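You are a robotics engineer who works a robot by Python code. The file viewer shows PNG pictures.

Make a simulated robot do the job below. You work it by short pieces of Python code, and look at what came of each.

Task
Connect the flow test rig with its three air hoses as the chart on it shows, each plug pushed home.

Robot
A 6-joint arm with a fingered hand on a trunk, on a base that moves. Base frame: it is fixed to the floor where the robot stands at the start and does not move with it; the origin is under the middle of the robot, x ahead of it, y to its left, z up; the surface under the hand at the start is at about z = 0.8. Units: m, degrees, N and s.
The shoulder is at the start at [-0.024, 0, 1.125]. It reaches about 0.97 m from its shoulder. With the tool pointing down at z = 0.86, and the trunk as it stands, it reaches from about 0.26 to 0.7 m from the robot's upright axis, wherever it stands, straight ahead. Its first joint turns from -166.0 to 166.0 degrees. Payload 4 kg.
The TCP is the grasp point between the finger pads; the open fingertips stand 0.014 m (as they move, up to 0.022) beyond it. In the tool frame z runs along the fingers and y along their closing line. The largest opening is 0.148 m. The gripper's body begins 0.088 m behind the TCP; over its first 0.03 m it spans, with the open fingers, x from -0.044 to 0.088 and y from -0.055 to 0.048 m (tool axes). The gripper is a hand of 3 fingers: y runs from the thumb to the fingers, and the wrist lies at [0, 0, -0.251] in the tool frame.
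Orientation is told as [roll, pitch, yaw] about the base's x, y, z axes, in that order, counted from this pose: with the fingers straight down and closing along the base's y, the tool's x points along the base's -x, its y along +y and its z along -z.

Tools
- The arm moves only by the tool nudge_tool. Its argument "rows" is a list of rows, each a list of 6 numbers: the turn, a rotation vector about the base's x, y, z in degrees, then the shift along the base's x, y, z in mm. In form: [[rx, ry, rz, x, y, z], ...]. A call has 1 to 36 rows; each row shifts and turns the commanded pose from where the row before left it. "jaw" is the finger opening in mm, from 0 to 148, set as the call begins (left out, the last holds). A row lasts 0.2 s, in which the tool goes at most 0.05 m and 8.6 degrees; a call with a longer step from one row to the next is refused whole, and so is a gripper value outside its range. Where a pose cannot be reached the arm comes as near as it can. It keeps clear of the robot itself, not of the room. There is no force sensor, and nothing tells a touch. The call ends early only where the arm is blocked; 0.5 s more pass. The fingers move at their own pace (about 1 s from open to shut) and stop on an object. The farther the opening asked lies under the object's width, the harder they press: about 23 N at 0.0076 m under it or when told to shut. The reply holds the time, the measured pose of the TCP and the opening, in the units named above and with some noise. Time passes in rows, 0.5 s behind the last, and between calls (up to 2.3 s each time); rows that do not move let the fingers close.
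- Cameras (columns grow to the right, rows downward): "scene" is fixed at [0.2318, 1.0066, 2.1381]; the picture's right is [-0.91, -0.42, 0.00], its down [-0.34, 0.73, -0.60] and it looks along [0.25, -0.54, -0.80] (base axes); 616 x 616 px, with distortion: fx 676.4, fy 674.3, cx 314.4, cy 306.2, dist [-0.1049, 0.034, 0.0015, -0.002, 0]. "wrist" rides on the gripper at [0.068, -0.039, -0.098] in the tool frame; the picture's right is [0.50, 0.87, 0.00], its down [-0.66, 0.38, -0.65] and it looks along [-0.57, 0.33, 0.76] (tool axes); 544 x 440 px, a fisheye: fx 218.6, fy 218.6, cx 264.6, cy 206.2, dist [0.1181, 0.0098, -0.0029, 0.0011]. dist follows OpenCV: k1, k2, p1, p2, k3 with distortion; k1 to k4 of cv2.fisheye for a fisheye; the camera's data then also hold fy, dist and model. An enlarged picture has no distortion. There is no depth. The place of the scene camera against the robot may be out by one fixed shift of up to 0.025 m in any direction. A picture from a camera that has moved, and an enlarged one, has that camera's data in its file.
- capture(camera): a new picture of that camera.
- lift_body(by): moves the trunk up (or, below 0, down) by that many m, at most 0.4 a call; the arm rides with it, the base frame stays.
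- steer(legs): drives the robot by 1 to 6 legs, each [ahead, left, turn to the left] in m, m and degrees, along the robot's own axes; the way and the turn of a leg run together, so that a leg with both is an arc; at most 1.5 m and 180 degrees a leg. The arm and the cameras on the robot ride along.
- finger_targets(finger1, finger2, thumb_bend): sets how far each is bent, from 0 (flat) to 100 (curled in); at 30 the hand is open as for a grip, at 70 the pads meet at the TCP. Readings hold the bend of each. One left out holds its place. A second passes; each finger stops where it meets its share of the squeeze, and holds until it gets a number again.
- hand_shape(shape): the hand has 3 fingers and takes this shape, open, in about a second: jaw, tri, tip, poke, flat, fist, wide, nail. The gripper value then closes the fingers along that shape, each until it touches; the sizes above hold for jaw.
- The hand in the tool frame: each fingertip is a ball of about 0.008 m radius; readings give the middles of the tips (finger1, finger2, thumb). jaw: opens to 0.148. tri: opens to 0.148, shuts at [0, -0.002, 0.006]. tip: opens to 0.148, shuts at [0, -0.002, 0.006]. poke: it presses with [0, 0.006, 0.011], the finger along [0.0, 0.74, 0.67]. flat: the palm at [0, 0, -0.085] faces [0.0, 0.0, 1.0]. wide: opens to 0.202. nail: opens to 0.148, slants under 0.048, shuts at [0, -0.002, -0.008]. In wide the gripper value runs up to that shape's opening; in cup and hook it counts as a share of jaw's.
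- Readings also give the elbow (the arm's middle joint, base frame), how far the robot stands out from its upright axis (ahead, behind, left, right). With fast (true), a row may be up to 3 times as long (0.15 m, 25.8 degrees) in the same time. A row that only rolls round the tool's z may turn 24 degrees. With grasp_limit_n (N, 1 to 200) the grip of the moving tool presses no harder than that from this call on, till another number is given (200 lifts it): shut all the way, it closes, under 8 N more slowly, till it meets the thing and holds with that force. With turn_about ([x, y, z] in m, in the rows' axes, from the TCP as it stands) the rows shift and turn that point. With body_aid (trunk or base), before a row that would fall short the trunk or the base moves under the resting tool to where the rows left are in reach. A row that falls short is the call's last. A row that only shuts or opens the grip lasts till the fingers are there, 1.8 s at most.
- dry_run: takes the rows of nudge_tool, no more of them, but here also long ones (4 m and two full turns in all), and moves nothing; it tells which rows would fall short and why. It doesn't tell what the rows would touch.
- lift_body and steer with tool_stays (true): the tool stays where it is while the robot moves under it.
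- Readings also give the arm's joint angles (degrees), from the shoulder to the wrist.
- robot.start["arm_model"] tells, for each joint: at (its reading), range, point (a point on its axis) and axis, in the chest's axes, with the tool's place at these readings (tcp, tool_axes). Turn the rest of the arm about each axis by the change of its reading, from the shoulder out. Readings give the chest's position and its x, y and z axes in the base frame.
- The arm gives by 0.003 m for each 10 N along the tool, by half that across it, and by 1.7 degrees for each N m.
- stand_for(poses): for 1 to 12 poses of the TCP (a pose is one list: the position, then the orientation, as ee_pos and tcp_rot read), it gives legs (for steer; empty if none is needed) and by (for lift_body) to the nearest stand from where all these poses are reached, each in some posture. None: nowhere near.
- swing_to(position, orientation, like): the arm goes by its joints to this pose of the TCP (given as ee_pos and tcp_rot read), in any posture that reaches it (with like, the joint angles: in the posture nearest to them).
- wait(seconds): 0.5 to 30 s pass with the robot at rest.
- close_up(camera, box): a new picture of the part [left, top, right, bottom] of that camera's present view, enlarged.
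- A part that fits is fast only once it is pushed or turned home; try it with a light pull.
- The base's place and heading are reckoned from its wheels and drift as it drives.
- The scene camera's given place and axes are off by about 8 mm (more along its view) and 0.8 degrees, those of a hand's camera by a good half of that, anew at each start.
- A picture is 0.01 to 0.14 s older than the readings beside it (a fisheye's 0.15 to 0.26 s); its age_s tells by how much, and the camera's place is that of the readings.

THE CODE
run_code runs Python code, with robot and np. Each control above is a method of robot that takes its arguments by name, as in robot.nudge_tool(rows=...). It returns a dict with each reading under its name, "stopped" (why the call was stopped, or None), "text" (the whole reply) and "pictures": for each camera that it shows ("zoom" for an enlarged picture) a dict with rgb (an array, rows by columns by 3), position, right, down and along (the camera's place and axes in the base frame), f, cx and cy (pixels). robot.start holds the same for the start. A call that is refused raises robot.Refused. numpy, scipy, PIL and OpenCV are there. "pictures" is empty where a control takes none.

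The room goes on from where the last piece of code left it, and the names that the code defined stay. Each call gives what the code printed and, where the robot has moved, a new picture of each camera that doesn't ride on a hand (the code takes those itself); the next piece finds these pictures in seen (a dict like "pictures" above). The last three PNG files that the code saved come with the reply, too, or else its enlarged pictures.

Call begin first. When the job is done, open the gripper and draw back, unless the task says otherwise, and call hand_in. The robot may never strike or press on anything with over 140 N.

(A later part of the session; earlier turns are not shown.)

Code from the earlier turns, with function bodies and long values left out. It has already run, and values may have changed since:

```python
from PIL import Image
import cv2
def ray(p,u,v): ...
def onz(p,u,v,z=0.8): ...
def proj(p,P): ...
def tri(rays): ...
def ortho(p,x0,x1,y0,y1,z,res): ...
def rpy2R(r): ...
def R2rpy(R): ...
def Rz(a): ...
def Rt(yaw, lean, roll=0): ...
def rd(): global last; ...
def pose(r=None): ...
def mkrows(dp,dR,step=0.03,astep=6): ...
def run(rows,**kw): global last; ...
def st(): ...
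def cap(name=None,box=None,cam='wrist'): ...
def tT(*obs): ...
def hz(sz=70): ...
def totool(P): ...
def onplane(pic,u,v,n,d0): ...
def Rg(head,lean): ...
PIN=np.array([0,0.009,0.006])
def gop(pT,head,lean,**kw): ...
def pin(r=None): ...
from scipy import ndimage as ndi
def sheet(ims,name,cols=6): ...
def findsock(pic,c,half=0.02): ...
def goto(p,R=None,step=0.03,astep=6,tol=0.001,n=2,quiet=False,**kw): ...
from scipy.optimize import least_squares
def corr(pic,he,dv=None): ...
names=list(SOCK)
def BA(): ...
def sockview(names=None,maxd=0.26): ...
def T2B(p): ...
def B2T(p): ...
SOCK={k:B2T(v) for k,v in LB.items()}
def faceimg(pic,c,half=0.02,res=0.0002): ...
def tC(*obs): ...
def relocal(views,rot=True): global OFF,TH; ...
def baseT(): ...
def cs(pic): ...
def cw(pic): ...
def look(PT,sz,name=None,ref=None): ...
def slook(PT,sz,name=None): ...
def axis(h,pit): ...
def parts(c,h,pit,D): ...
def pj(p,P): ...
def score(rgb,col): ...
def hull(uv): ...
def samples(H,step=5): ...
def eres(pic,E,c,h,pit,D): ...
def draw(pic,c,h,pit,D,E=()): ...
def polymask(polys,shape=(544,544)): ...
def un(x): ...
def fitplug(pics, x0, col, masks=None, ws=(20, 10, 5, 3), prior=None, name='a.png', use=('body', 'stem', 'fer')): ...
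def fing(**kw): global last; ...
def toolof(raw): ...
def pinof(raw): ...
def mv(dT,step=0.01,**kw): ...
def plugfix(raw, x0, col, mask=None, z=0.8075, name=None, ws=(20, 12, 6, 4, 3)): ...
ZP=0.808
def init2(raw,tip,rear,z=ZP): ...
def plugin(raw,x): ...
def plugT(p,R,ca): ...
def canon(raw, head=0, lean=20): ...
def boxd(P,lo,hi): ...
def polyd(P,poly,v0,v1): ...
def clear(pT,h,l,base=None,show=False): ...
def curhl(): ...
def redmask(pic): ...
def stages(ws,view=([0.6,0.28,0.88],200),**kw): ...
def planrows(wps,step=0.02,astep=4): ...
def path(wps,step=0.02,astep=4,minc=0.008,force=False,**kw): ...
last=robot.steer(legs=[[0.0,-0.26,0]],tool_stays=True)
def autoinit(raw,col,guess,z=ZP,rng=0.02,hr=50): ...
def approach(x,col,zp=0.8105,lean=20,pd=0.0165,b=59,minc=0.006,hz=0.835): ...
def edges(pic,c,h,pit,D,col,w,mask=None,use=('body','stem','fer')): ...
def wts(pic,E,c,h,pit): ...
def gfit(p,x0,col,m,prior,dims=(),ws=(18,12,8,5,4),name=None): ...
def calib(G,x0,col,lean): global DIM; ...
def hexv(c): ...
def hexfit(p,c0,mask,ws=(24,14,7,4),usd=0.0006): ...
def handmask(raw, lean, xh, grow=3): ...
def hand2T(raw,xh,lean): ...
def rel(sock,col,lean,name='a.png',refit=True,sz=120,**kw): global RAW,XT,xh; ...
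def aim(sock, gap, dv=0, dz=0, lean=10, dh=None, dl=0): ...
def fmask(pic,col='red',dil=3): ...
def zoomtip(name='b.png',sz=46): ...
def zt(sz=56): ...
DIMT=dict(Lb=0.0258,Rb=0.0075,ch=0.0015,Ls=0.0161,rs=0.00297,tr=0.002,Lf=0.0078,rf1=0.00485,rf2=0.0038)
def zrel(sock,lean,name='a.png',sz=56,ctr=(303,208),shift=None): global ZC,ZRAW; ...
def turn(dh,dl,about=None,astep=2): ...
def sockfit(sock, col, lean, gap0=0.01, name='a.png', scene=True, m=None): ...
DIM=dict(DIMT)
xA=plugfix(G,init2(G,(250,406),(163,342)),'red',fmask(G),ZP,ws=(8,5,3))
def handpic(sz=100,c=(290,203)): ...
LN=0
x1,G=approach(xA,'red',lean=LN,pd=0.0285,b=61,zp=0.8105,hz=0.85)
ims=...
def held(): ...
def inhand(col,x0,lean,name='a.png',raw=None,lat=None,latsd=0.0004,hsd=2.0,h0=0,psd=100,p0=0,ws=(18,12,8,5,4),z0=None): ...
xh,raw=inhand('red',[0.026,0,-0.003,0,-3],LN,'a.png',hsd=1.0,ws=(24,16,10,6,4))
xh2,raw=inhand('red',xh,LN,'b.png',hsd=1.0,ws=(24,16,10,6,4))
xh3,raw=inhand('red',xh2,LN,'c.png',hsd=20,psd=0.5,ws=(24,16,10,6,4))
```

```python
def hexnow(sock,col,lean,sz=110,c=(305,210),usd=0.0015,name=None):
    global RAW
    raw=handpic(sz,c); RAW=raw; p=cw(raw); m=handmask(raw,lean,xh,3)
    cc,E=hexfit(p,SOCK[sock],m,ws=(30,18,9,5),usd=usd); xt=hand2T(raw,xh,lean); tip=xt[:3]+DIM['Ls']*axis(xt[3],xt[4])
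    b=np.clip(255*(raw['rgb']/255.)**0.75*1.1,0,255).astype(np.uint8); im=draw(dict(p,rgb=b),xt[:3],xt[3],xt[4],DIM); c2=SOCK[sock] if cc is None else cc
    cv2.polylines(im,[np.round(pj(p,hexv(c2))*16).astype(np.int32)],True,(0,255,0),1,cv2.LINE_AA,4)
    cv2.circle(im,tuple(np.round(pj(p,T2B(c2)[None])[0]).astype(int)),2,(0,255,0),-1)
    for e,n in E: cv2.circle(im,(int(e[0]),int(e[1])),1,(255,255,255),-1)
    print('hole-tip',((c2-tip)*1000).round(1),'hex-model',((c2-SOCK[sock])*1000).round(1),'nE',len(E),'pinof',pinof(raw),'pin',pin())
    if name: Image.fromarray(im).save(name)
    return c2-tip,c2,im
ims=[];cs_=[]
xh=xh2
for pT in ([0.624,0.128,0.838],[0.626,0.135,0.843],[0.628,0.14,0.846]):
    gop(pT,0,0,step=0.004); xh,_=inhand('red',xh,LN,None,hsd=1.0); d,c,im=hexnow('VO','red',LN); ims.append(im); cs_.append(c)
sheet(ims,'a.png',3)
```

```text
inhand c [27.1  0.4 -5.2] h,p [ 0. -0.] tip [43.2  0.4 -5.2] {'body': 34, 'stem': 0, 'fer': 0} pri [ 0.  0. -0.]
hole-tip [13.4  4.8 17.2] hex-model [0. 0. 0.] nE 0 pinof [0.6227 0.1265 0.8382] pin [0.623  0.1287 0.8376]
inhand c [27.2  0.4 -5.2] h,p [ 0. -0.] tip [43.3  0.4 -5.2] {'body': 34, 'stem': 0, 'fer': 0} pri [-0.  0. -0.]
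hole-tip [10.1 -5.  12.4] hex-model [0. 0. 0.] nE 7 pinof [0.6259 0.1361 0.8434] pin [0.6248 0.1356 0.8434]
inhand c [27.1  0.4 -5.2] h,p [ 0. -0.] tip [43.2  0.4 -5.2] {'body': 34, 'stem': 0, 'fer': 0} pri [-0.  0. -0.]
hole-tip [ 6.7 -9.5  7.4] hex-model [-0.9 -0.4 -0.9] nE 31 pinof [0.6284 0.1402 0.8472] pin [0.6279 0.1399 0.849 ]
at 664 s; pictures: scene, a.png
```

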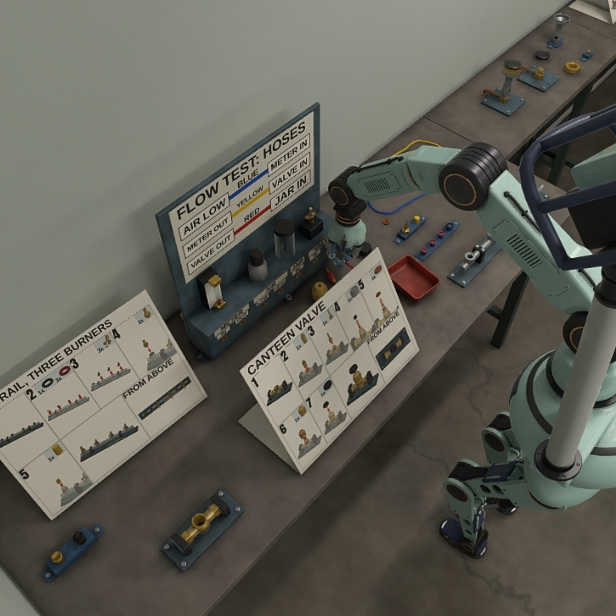

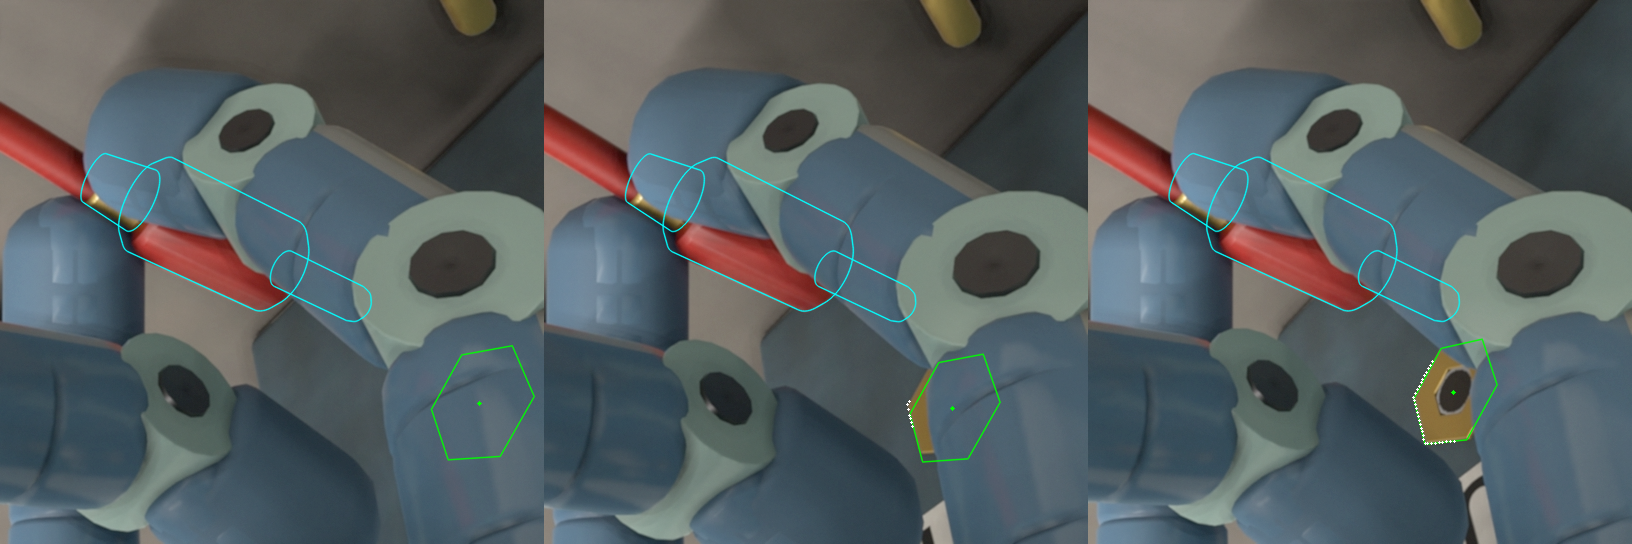

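```python
def sdist(P,e):
    i=cv2.convexHull(P.astype(np.float32),returnPoints=False)[:,0]; a=P[i]; t=np.roll(a,-1,0)-a; l=np.linalg.norm(t,axis=1); k=l>1e-3
    a,t,l=a[k],t[k],l[k]; n=np.stack([t[:,1],-t[:,0]],1)/l[:,None]
    if np.mean(np.sum(n*(a-a.mean(0)),1))<0: n=-n
    return (e@n.T-np.sum(a*n,1)).max(1)
def eres(pic,E,c,h,pit,D):
    PP=parts(c,h,pit,D); r=np.zeros(len(E)); ks=np.array([e[0] for e in E]); es=np.array([e[1] for e in E])
    for k in PP:
        m=ks==k
        if m.any(): r[m]=sdist(pj(pic,PP[k]),es[m])
    return r
def gfit(p,x0,col,m,prior,dims=(),ws=(18,12,8,5,4),name=None):
    x=np.r_[x0[:5],[DIM[k] for k in dims]]; sc=np.array([.001]*3+[1,1]+[.001]*len(dims))
    for w in ws:
        D=dict(DIM,**dict(zip(dims,x[5:]))); E=edges(p,x[:3],x[3],x[4],D,col,w,m); sg=wts(p,E,x[:3],x[3],x[4]); xb=x.copy()
        def res(y):
            x=xb+(y-1)*sc
            D=dict(DIM,**dict(zip(dims,x[5:]))); r=eres(p,E,x[:3],x[3],x[4],D)/sg; s=max(w/3,1.0); r=np.sign(r)*np.sqrt(np.log1p((r/s)**2))*0.6*s**0.5
            return np.r_[r,prior(x),(x[5:]-np.array([DIM[k] for k in dims]))/0.001,(y-1)[:5]/30]
        s=least_squares(res,np.ones(len(x)),diff_step=1e-3); x=xb+(s.x-1)*sc
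    D=dict(DIM,**dict(zip(dims,x[5:]))); im=draw(p,x[:3],x[3],x[4],D,E)
    if name: Image.fromarray(im).save(name)
    return x,im,{k:sum(e[0]==k for e in E) for k in ('body','stem','fer')},np.array(prior(x))
xh,raw=inhand('red',xh,LN,'a.png',hsd=1.0)
_,raw=inhand('red',xh,LN,None,hsd=1.0,z0=-0.0025)
# recheck the earlier table pictures with free tilt
for Gx,x0 in ((G,np.r_[x1[:3],x1[3],0]),):
    xx,im,n,pr=gfit(cw(Gx),x0,'red',fmask(Gx),lambda x:[(x[2]-0.808)/0.0001],name='b.png'); print(xx,n)
```

```text
inhand c [27.2  0.4 -5.4] h,p [-0.  -0.8] tip [43.3  0.4 -5.6] {'body': 34, 'stem': 0, 'fer': 0} pri [-0. -0. -0.]
inhand c [27.1  0.5 -5.8] h,p [ 0.  -4.7] tip [43.1  0.5 -7.1] {'body': 30, 'stem': 0, 'fer': 0} pri [ 0.4  0.  -0.  -0.7]
[  0.5984   0.0714   0.808  -16.4544  -0.0109] {'body': 78, 'stem': 39, 'fer': 39}
at 664 s; pictures: a.png, b.png
```

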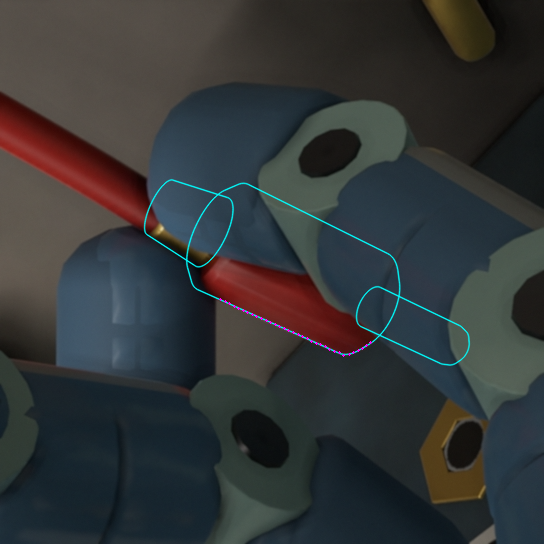

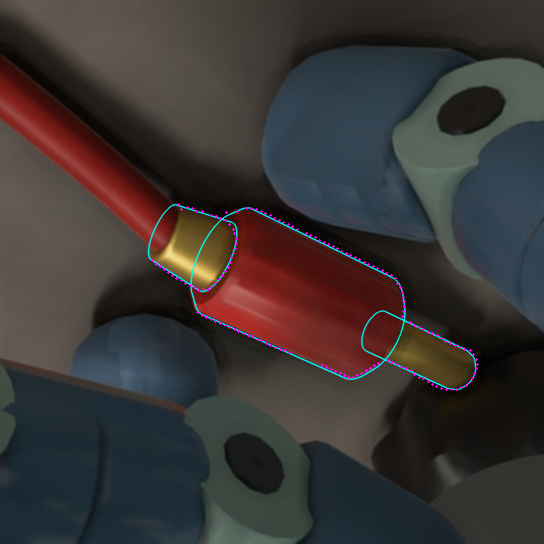

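```python
def br(raw): return np.clip(255*(raw['rgb']/255.)**0.75*1.1,0,255).astype(np.uint8)
mv([0.003,-0.0095,0.0082],0.003); ims=[]
for i in range(6):
    if i: mv([0.002,0,0],0.001)
    xh,_=inhand('red',xh,LN,None,hsd=1.0); d,c,im=hexnow('VO','red',LN,sz=90,c=(305,213)); ims.append(im); print(last['fingertips'][:2])
sheet(ims,'a.png',3)
```

```text
inhand c [27.2  0.4 -5.2] h,p [-0.  -0.4] tip [43.3  0.4 -5.3] {'body': 34, 'stem': 0, 'fer': 0} pri [-0. -0. -0.]
hole-tip [4.3 0.4 0.8] hex-model [0. 0. 0.] nE 0 pinof [0.6317 0.1306 0.8548] pin [0.6322 0.131  0.8539]
[[0.0099, 0.0051, 0.0079], [-0.0087, 0.0041, 0.0062]]
inhand c [27.2  0.4 -5.3] h,p [-0.  -0.4] tip [43.3  0.4 -5.4] {'body': 34, 'stem': 0, 'fer': 0} pri [-0. -0. -0.]
hole-tip [ 3.7  1.  -0.6] hex-model [0. 0. 0.] nE 0 pinof [0.6323 0.13   0.8563] pin [0.6341 0.1296 0.8557]
[[0.0099, 0.0051, 0.0079], [-0.0087, 0.0041, 0.0062]]
inhand c [27.2  0.4 -5.3] h,p [-0.  -0.6] tip [43.3  0.4 -5.5] {'body': 34, 'stem': 0, 'fer': 0} pri [-0. -0. -0.]
hole-tip [0.1 1.8 2.5] hex-model [0. 0. 0.] nE 3 pinof [0.6359 0.1292 0.8534] pin [0.6349 0.13   0.8538]
[[0.0099, 0.0051, 0.0079], [-0.0087, 0.0041, 0.0062]]
inhand c [27.2  0.4 -5.5] h,p [ 0.  -0.8] tip [43.3  0.4 -5.7] {'body': 34, 'stem': 0, 'fer': 0} pri [-0.  0. -0.]
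hole-tip [-2.2  1.3  0.9] hex-model [0. 0. 0.] nE 7 pinof [0.6382 0.1298 0.8551] pin [0.639  0.1296 0.8542]
[[0.0099, 0.0051, 0.0079], [-0.0087, 0.0041, 0.0062]]
inhand c [27.6  0.1 -7.5] h,p [ 0.  -4.2] tip [43.7  0.1 -8.7] {'body': 29, 'stem': 0, 'fer': 0} pri [ 0.  0. -0.]
hole-tip [-3.2  0.8  2.4] hex-model [0. 0. 0.] nE 0 pinof [0.6388 0.1305 0.8566] pin [0.6408 0.1302 0.8568]
[[0.009, 0.0032, 0.007], [-0.0087, 0.0041, 0.0062]]
inhand c [26.7  0.1 -7.7] h,p [ 0.  -4.5] tip [42.8  0.1 -8.9] {'body': 30, 'stem': 0, 'fer': 0} pri [-0.  0. -0.]
hole-tip [-5.7  1.2  2.9] hex-model [0. 0. 0.] nE 0 pinof [0.6422 0.13   0.8563] pin [0.6419 0.1293 0.8565]
[[0.009, 0.0032, 0.007], [-0.0086, 0.0032, 0.0062]]
at 673 s; pictures: scene, a.png
```

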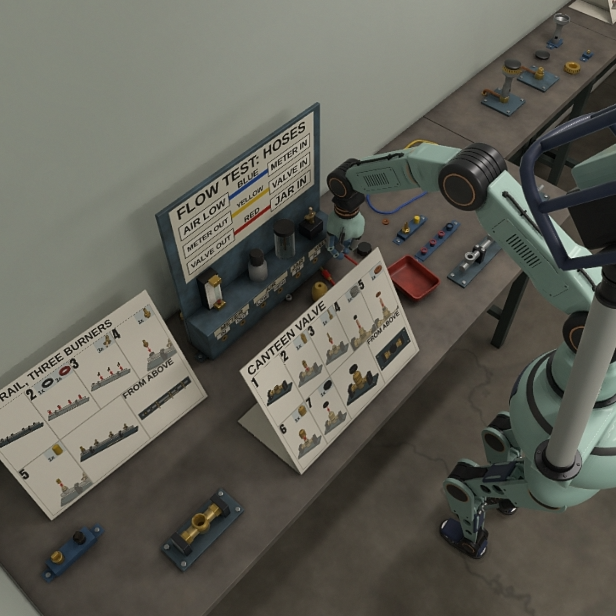

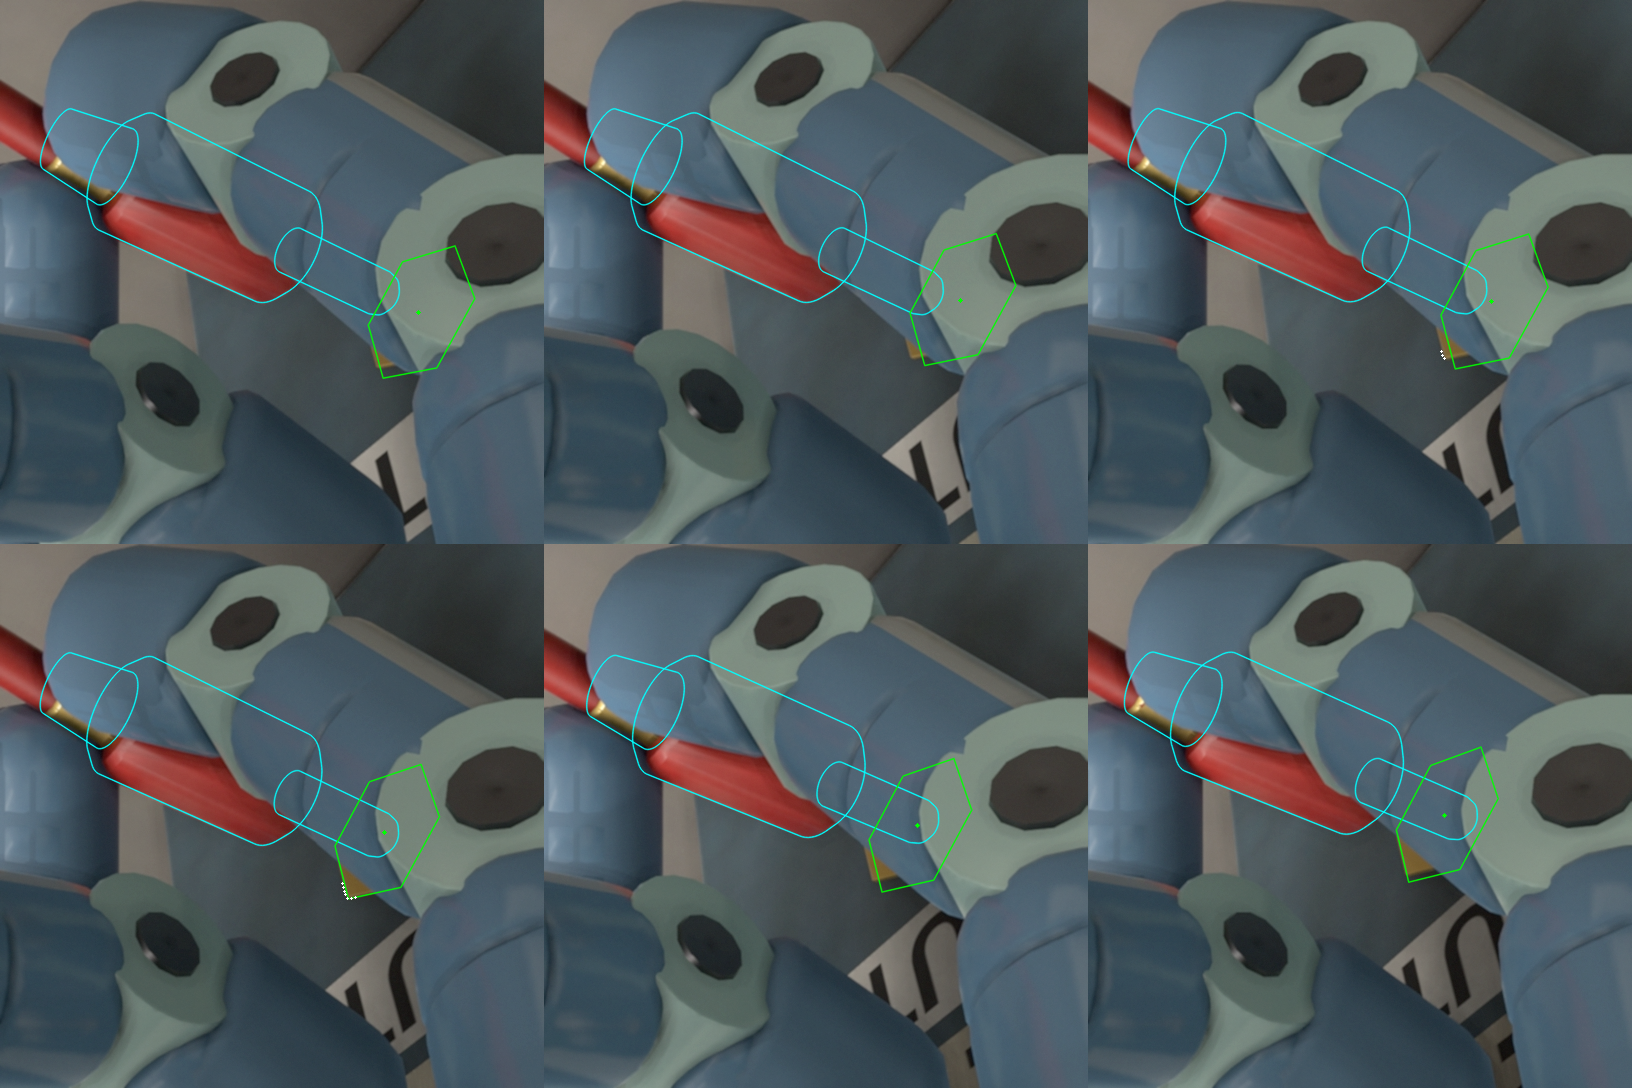

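```python
def sview(sock,name='a.png',sz=40,gap=None):
    Z=slook(SOCK[sock]+[-0.012,0.012,0.003],sz); pz=cs(Z); b=br(Z); im=b.copy()
    nb=names[names.index(sock)-1] if sock!='MI' else 'MO'
    cn,_=hexfit(pz,SOCK[nb],None); o=0 if cn is None else cn-SOCK[nb]
    if gap is not None: im=draw(dict(pz,rgb=im),SOCK[sock]+o-[gap,0,0],0,0,DIM)
    cv2.polylines(im,[np.round(pj(pz,hexv(SOCK[sock]+o))*16).astype(np.int32)],True,(0,255,0),1,cv2.LINE_AA,4)
    Image.fromarray(np.hstack([b,im])).save(name); return b
sview('VO',sz=50,gap=0.011);
```

```text
at 673 s; pictures: a.png
```

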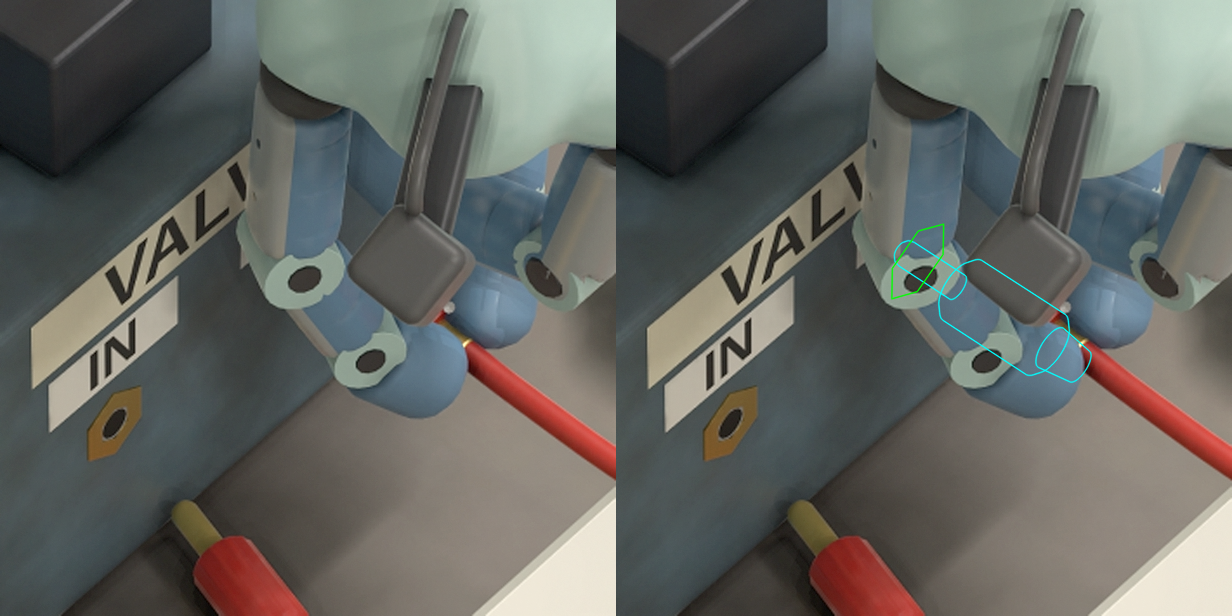

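```python
ims=[]
def snap():
    raw=handpic(100,(300,208)); ims.append(br(raw)); print(pin(),np.round(curhl(),1),last['fingertips'][:2])
mv([0,0.0005,-0.002],0.001); snap()
mv([0.002,0,0],0.001); snap()
turn(0,10); snap()
for i in range(3): mv([0.002,0,0],0.001); snap()
sheet(ims,'a.png',3); sview('VO','b.png',sz=50,gap=0.006);
```

```text
[0.6421 0.1309 0.8541] [0.1 0.1] [[0.009, 0.0032, 0.007], [-0.0086, 0.0032, 0.0062]]
[0.6422 0.1294 0.8533] [0.1 0. ] [[0.0097, 0.0019, 0.0059], [-0.0086, 0.0032, 0.0062]]
[0.6421 0.1319 0.8551] [-0. 10.] [[0.0097, 0.0019, 0.0059], [-0.0086, 0.0032, 0.0062]]
[0.6445 0.1311 0.854 ] [ 0.1 10.2] [[0.0097, 0.0019, 0.0059], [-0.008, 0.0023, 0.0055]]
[0.6446 0.1317 0.8547] [-0.  10.2] [[0.0099, 0.0001, 0.005], [-0.0085, 0.0013, 0.0058]]
[0.6479 0.1313 0.8538] [-0.  10.2] [[0.0099, 0.0001, 0.005], [-0.0085, 0.0013, 0.0058]]
at 682 s; pictures: scene, a.png, b.png
```

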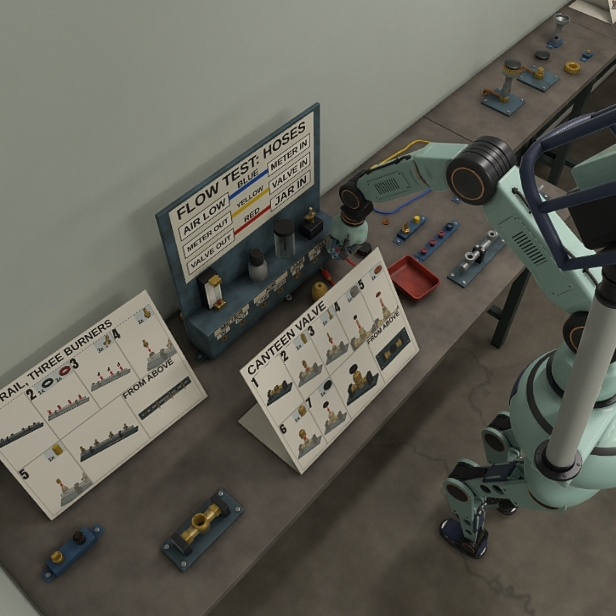

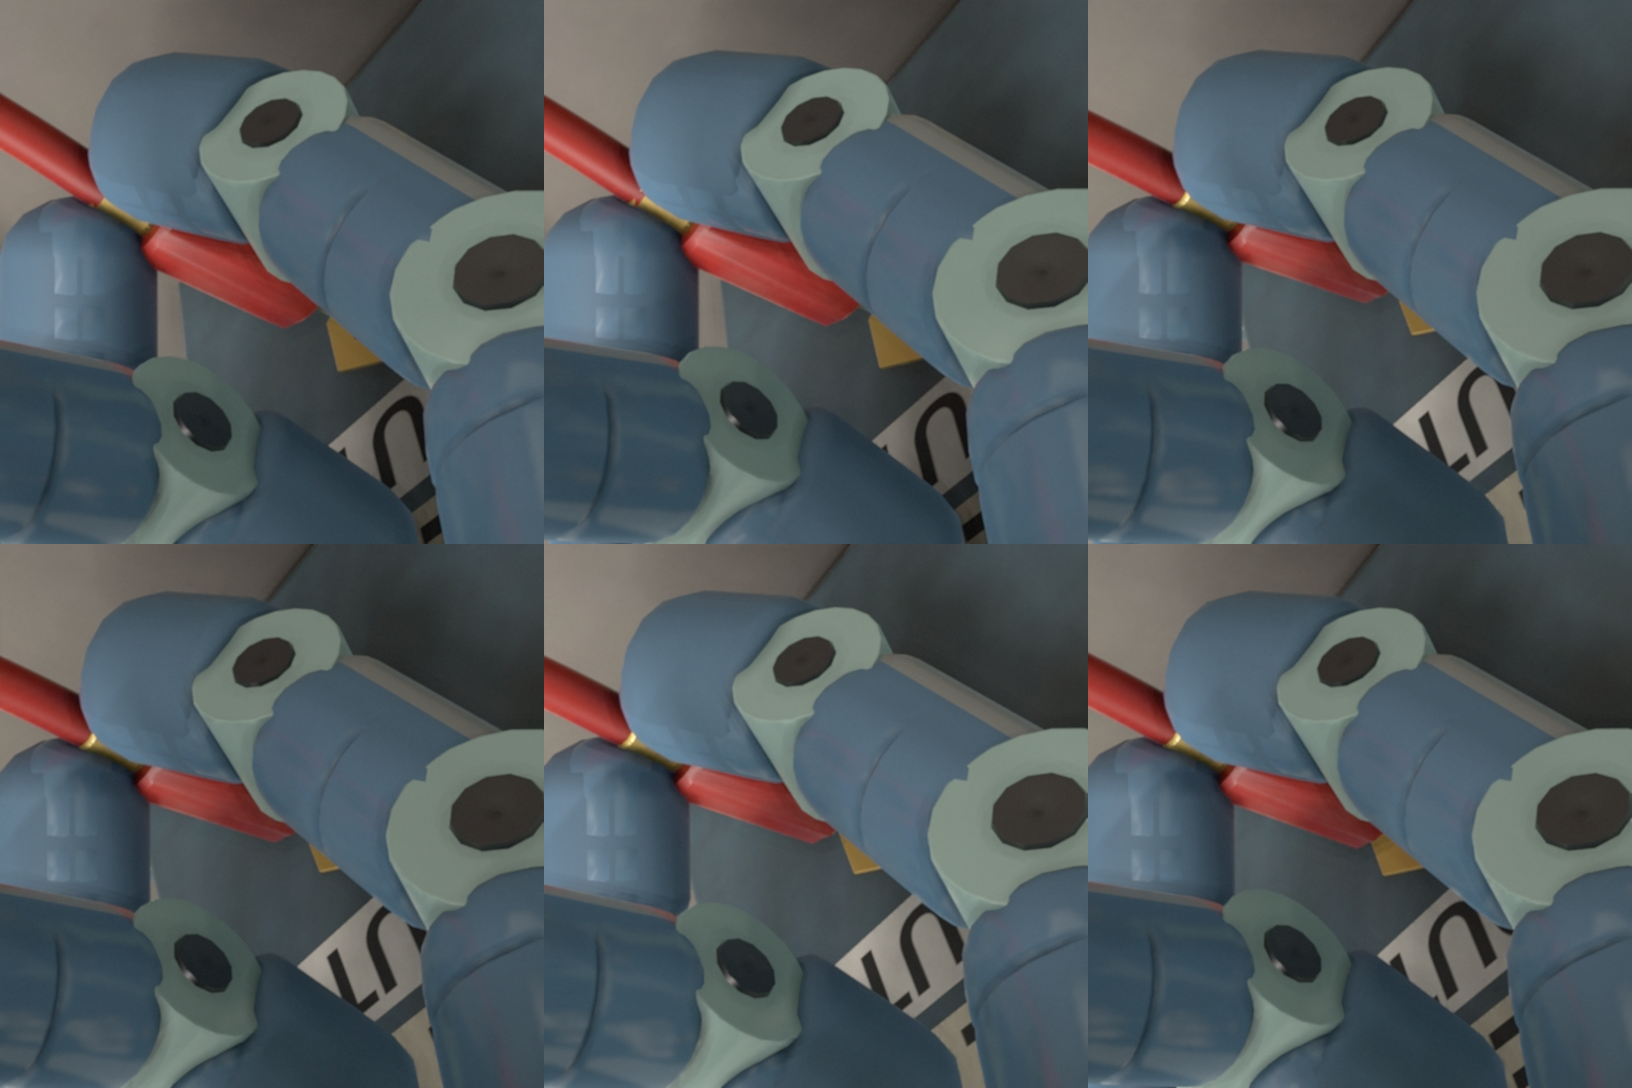

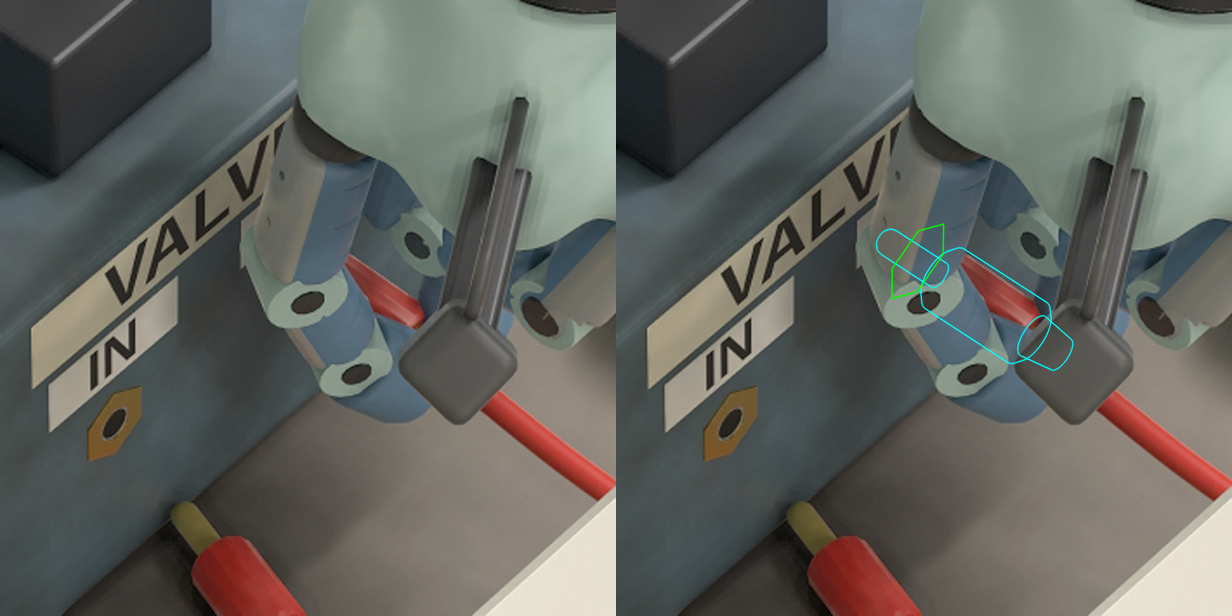

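```python
ims=[]
for i in range(4): mv([0.002,0,0],0.001); snap()
sheet(ims,'a.png',2); sview('VO','b.png',sz=50,gap=0.0); print(last['fingertips'])
```

```text
[0.649  0.1308 0.853 ] [ 0.1 10.1] [[0.0097, -0.0009, 0.0057], [-0.0081, 0.0008, 0.0067]]
[0.6509 0.13   0.8539] [ 0.1 10.1] [[0.0098, -0.0001, 0.0058], [-0.0079, -0.0002, 0.0064]]
[0.6521 0.131  0.8548] [ 0.2 10.1] [[0.011, 0.0031, 0.0063], [-0.0118, 0.0163, 0.0092]]
[0.6523 0.1316 0.8559] [ 0.2 10. ] [[0.0108, 0.002, 0.0056], [-0.0118, 0.0163, 0.0092]]
[[0.0108, 0.002, 0.0056], [-0.0118, 0.0163, 0.0092], [0.0004, 0.0271, -0.0404]]
at 688 s; pictures: scene, a.png, b.png
```

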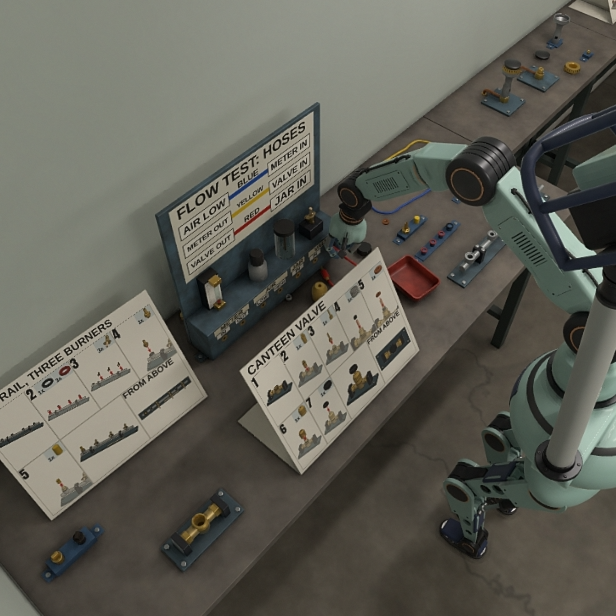

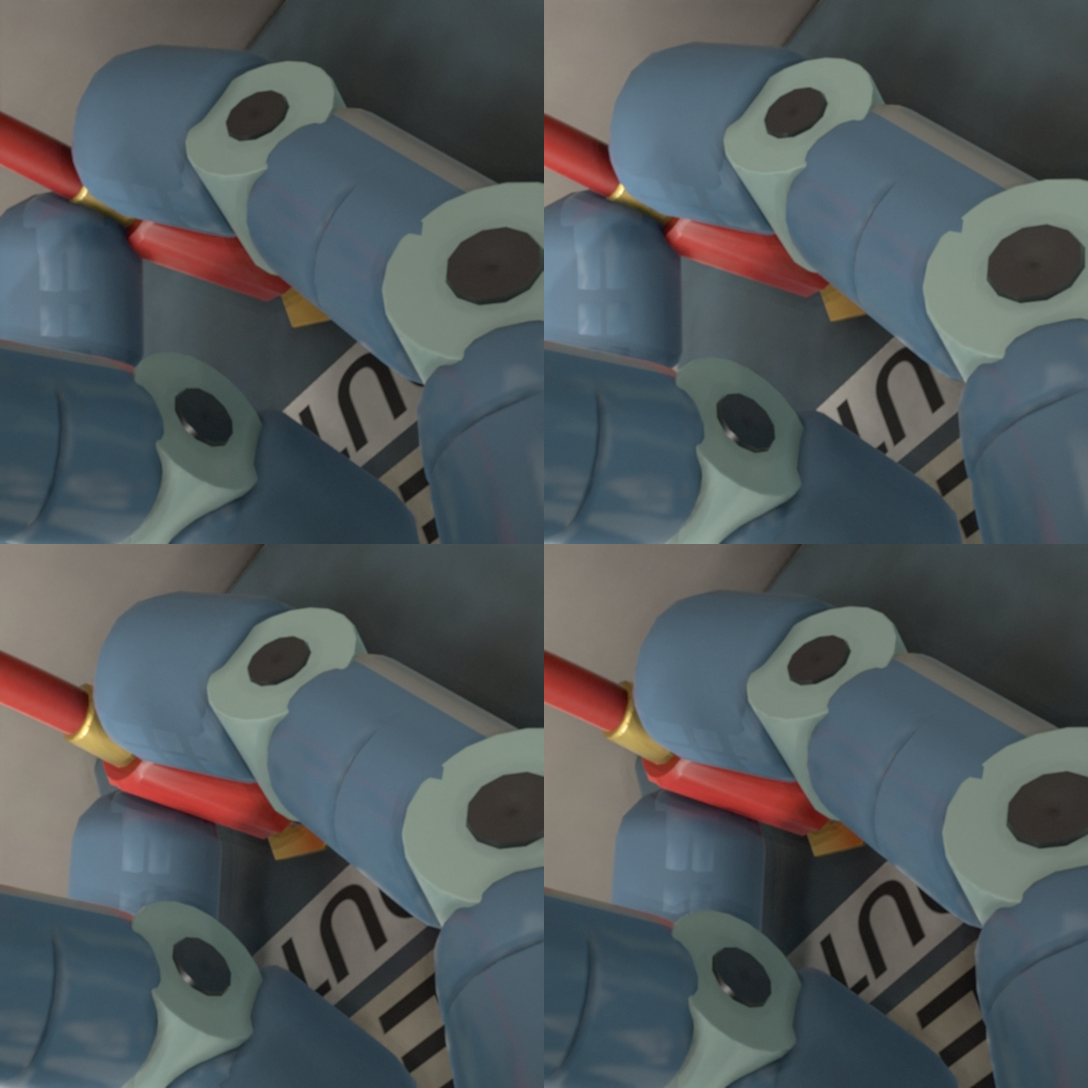

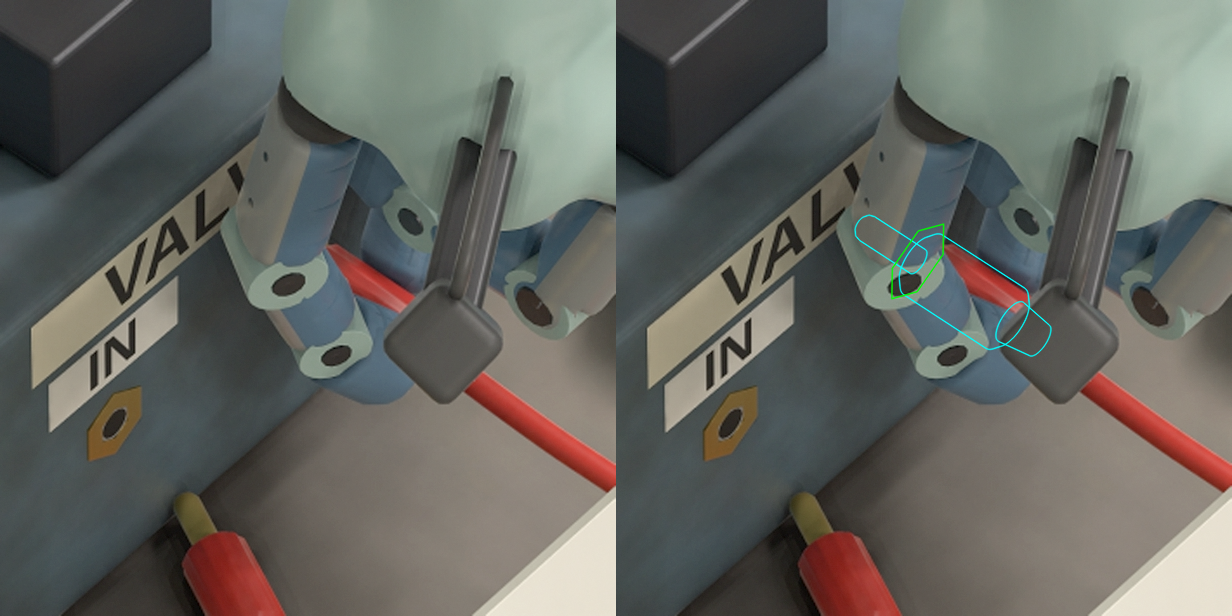

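```python
mv([-0.003,0,0],0.001); fing(finger1=58,finger2=58); mv([-0.006,0,0.012],0.004)
def sockfit(sock,col,gap0=0.005,name='a.png',sz=70):
    raw=look(SOCK[sock]-[0.016,0,0],sz); p=cw(raw); hm=ndi.binary_dilation(fmask(raw,col,0)&handmask(raw,0,None,4),iterations=4)
    pm=np.zeros(hm.shape,np.uint8)
    for v in parts(SOCK[sock]-[gap0,0,0],0,0,{k:v*1.12 for k,v in DIM.items()}).values(): cv2.fillConvexPoly(pm,hull(pj(p,v)).astype(np.int32),1)
    c,E=hexfit(p,SOCK[sock],hm|(pm>0),usd=0.001)
    if c is None: c=SOCK[sock]; print('no hex')
    def prior(x):
        a=axis(x[3],x[4]); q=x[:3]+a*(c[0]-x[0])/a[0]; return [(q[1]-c[1])/0.0003,(q[2]-c[2])/0.0003,x[3]/3,x[4]/3]
    x,im,n,pr=gfit(p,[*(c-[gap0,0,0]),0,0],col,hm,prior,ws=(30,18,10,6,4))
    cv2.polylines(im,[np.round(pj(p,hexv(c))*16).astype(np.int32)],True,(0,255,0),1,cv2.LINE_AA,4)
    print(sock,'gap mm',round((c[0]-x[0])*1000,1),'h,p',x[3:5].round(1),n,pr.round(1),'hex',((c-SOCK[sock])*1000).round(1),len(E))
    if name: Image.fromarray(np.hstack([br(raw),im])).save(name)
    return x,c
x,c=sockfit('VO','red',0.004)
path([[0.625,0.11,0.90,-50,5]],minc=0.004); x,c=sockfit('VO','red',c[0]-x[0],'b.png')
```

```text
fing [57.0, 57.0, 100.0] [[0.0272, 0.0147, 0.0064], [-0.0277, 0.0169, 0.0067]] None
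VO gap mm 3.8 h,p [0.5 0.5] {'body': 97, 'stem': 4, 'fer': 59} [-0.6 -0.7  0.2  0.2] hex [-0.4 -0.9 -1.1] 31
path rows 13 min clear (np.float64(0.01), 'k1', 'items') [  0.6322   0.1164   0.8895 -34.6269   6.6308] max reach 0.603
at [0.6243 0.11   0.8997] [-49.8   4.9] [-1.0, 41.7, 0.0, 79.2, -5.5, 48.7, 54.6] [[0.0276, 0.0159, 0.0058], [-0.0282, 0.0157, 0.0057]]
VO gap mm 4.0 h,p [1.7 3. ] {'body': 116, 'stem': 12, 'fer': 45} [ 0.2 -0.4  0.6  1. ] hex [-1.5 -2.  -2.5] 31
at 696 s; pictures: scene, a.png, b.png
```

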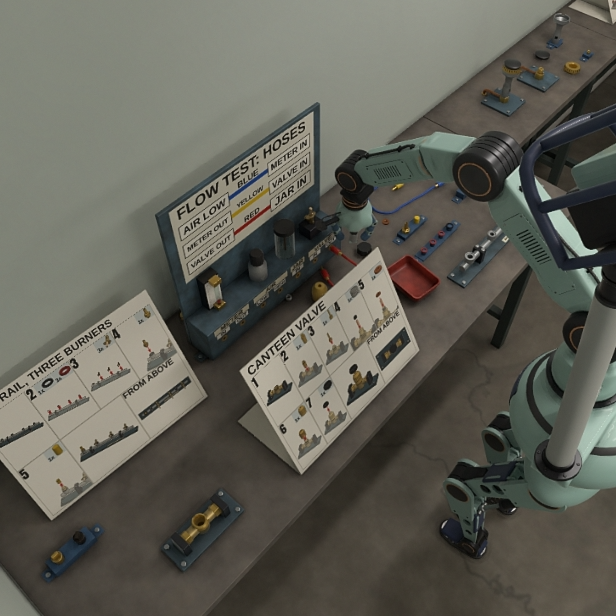

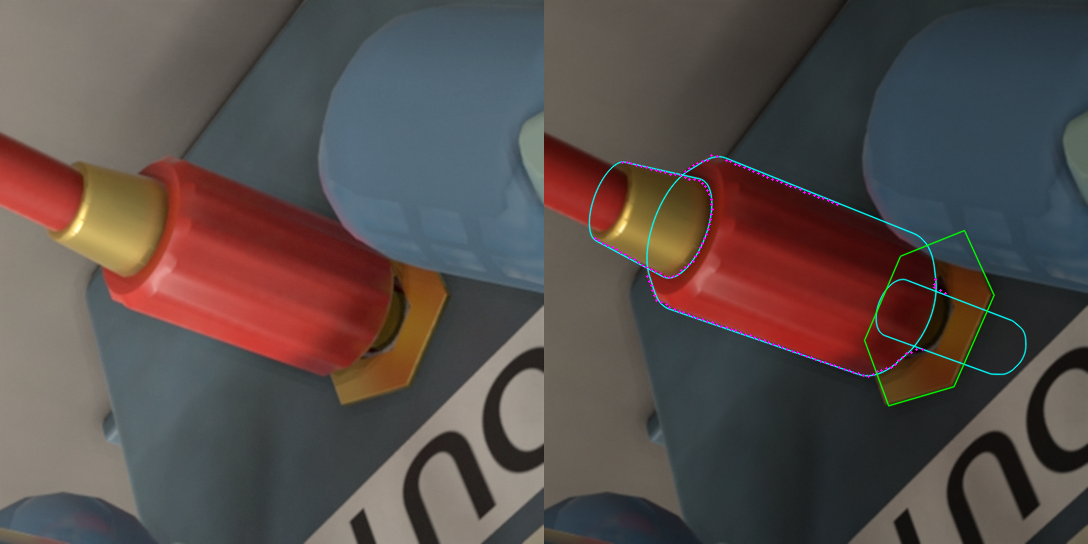

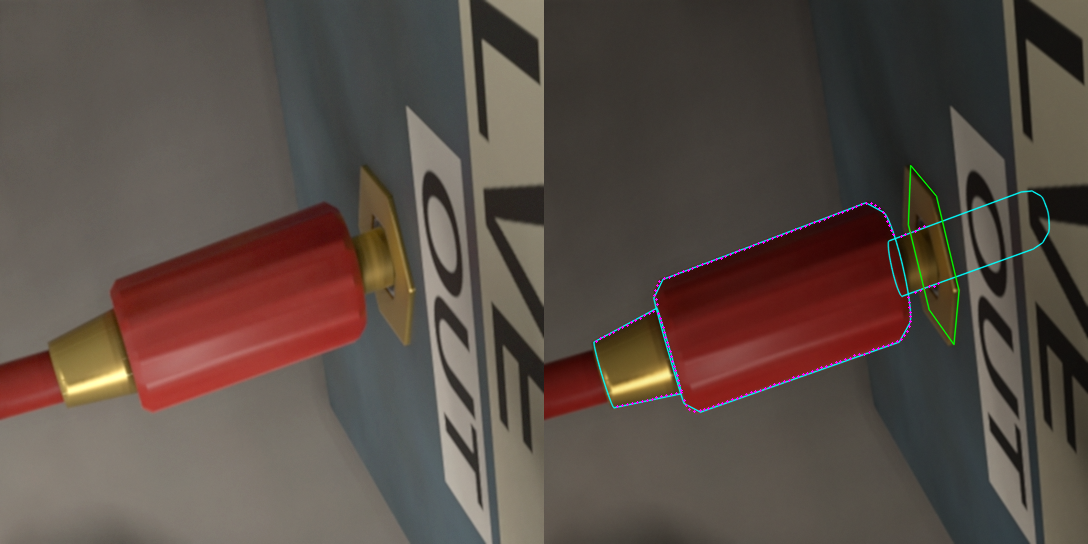

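```python
import inspect
print(PIN, SOCK, DIM)
st()
```

```text
[0.    0.009 0.006] {'MI': array([0.6793, 0.5111, 0.8504]), 'MO': array([0.6793, 0.4512, 0.8504]), 'AL': array([0.6793, 0.3815, 0.8504]), 'AH': array([0.6793, 0.3214, 0.8504]), 'JI': array([0.6793, 0.2565, 0.8504]), 'VI': array([0.6793, 0.1914, 0.8504]), 'VO': array([0.6793, 0.1315, 0.8504])} {'Lb': 0.0258, 'Rb': 0.0075, 'ch': 0.0015, 'Ls': 0.0161, 'rs': 0.00297, 'tr': 0.002, 'Lf': 0.0078, 'rf1': 0.00485, 'rf2': 0.0038}
T [0.6182 0.1173 0.9049] rpy [4.9, -0.3, -157.1] w 0.0384 bend [57.0, 57.0, 100.0] q [-1.0, 41.7, 0.0, 79.2, -5.5, 48.7, 54.6] base [0.0638, 0.1039, -17.0] t 695.8
at 696 s; pictures: none, as the robot has not moved
```

```python
r=robot.capture(camera='wrist'); from PIL import Image
Image.fromarray(r['pictures']['wrist']['rgb']).resize((1088,880)).save('w.png')
r=robot.capture(camera='scene')
Image.fromarray(r['pictures']['scene']['rgb']).resize((1232,1232)).save('s.png')
```

```text
at 696 s; pictures: w.png, s.png
```

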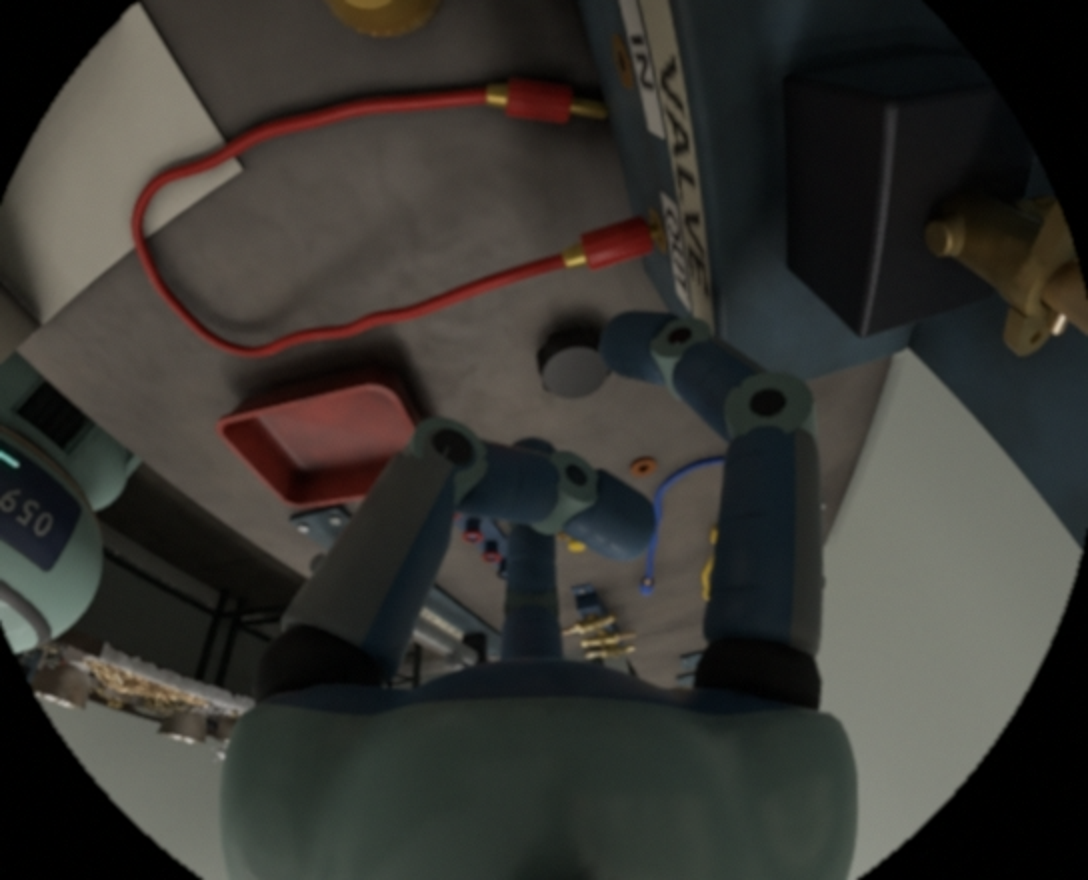

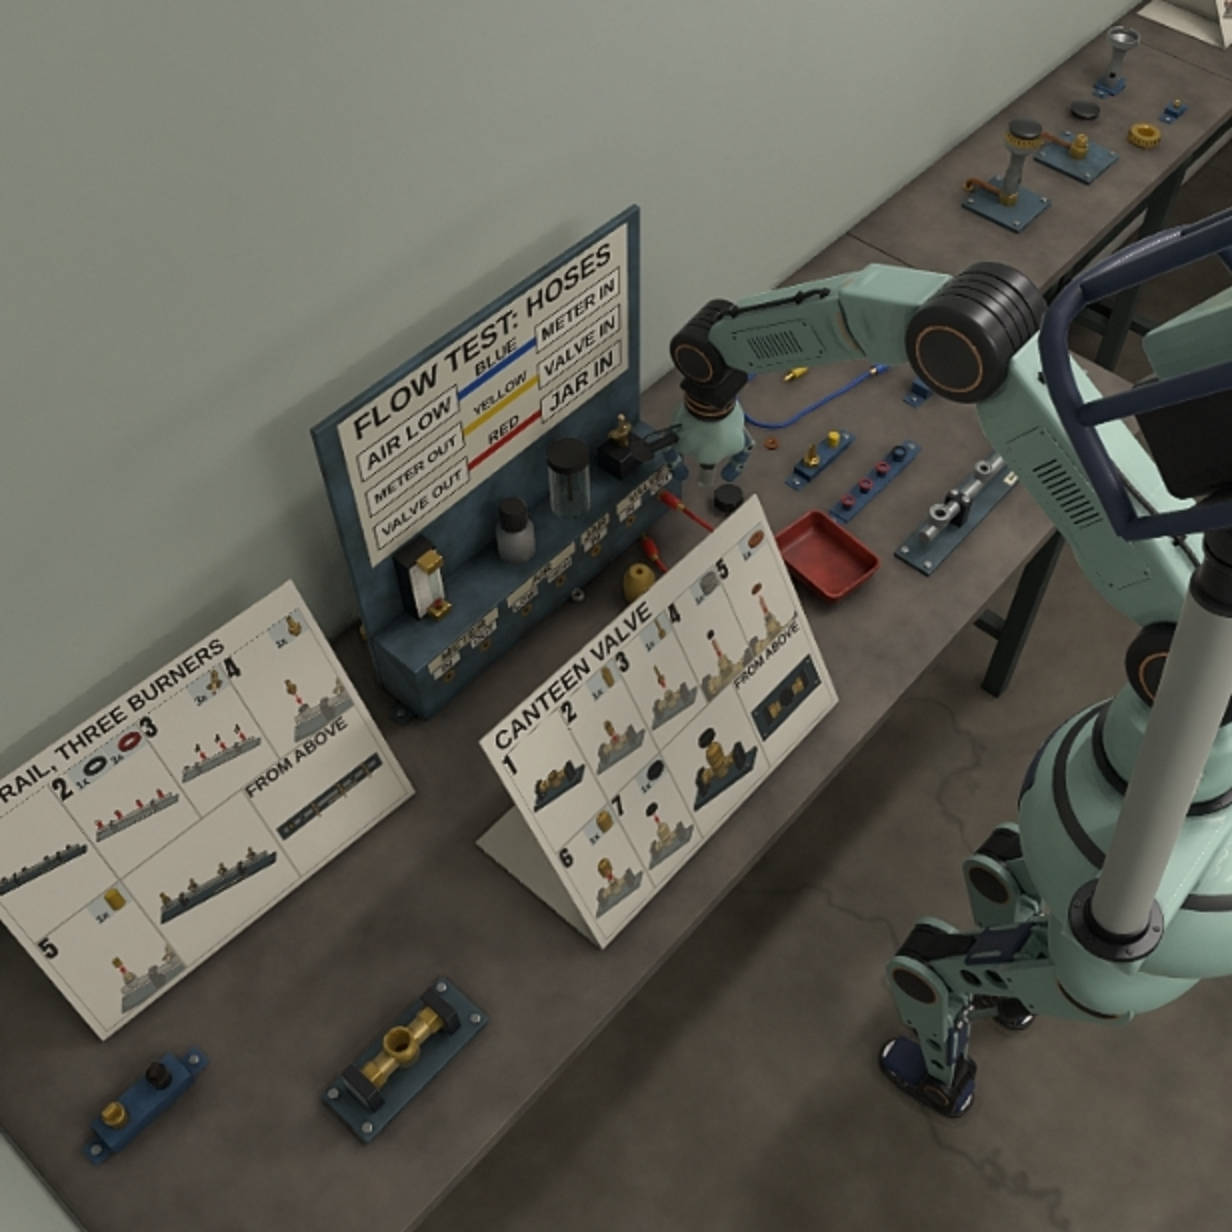

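```python
fing(finger1=60,finger2=60)
ok=path([[0.630,0.1315,0.89,0,15],[0.642,0.1315,0.868,0,15]],step=0.012)
if ok:
    gop([0.642,0.1315,0.8504],0,15,step=0.005); print(pin(),curhl())
    x,c=sockfit('VO','red',0.004,sz=100)
    print(pinof(handpic()))
```

```text
fing [60.0, 60.0, 100.0] [[0.023, 0.0128, 0.0058], [-0.0234, 0.0134, 0.0068]] None
path rows 16 min clear (np.float64(0.012), 'k1', 'items') [  0.6247   0.1116   0.8989 -46.0037   5.677 ] max reach 0.598
at [0.6423 0.1311 0.8687] [-0.2 15.2] [-0.7, 40.6, 0.0, 90.1, -0.4, 26.5, 1.6] [[0.023, 0.0128, 0.0058], [-0.0234, 0.0134, 0.0068]]
[0.6434 0.1323 0.8489] (np.float64(0.06261093460540017), np.float64(14.900021684605127))
VO gap mm 4.0 h,p [0.8 1.4] {'body': 84, 'stem': 0, 'fer': 42} [-0.3 -0.2  0.3  0.5] hex [-0.3 -1.  -1.1] 35
[0.6426 0.1304 0.8483]
at 703 s; pictures: scene, a.png
```

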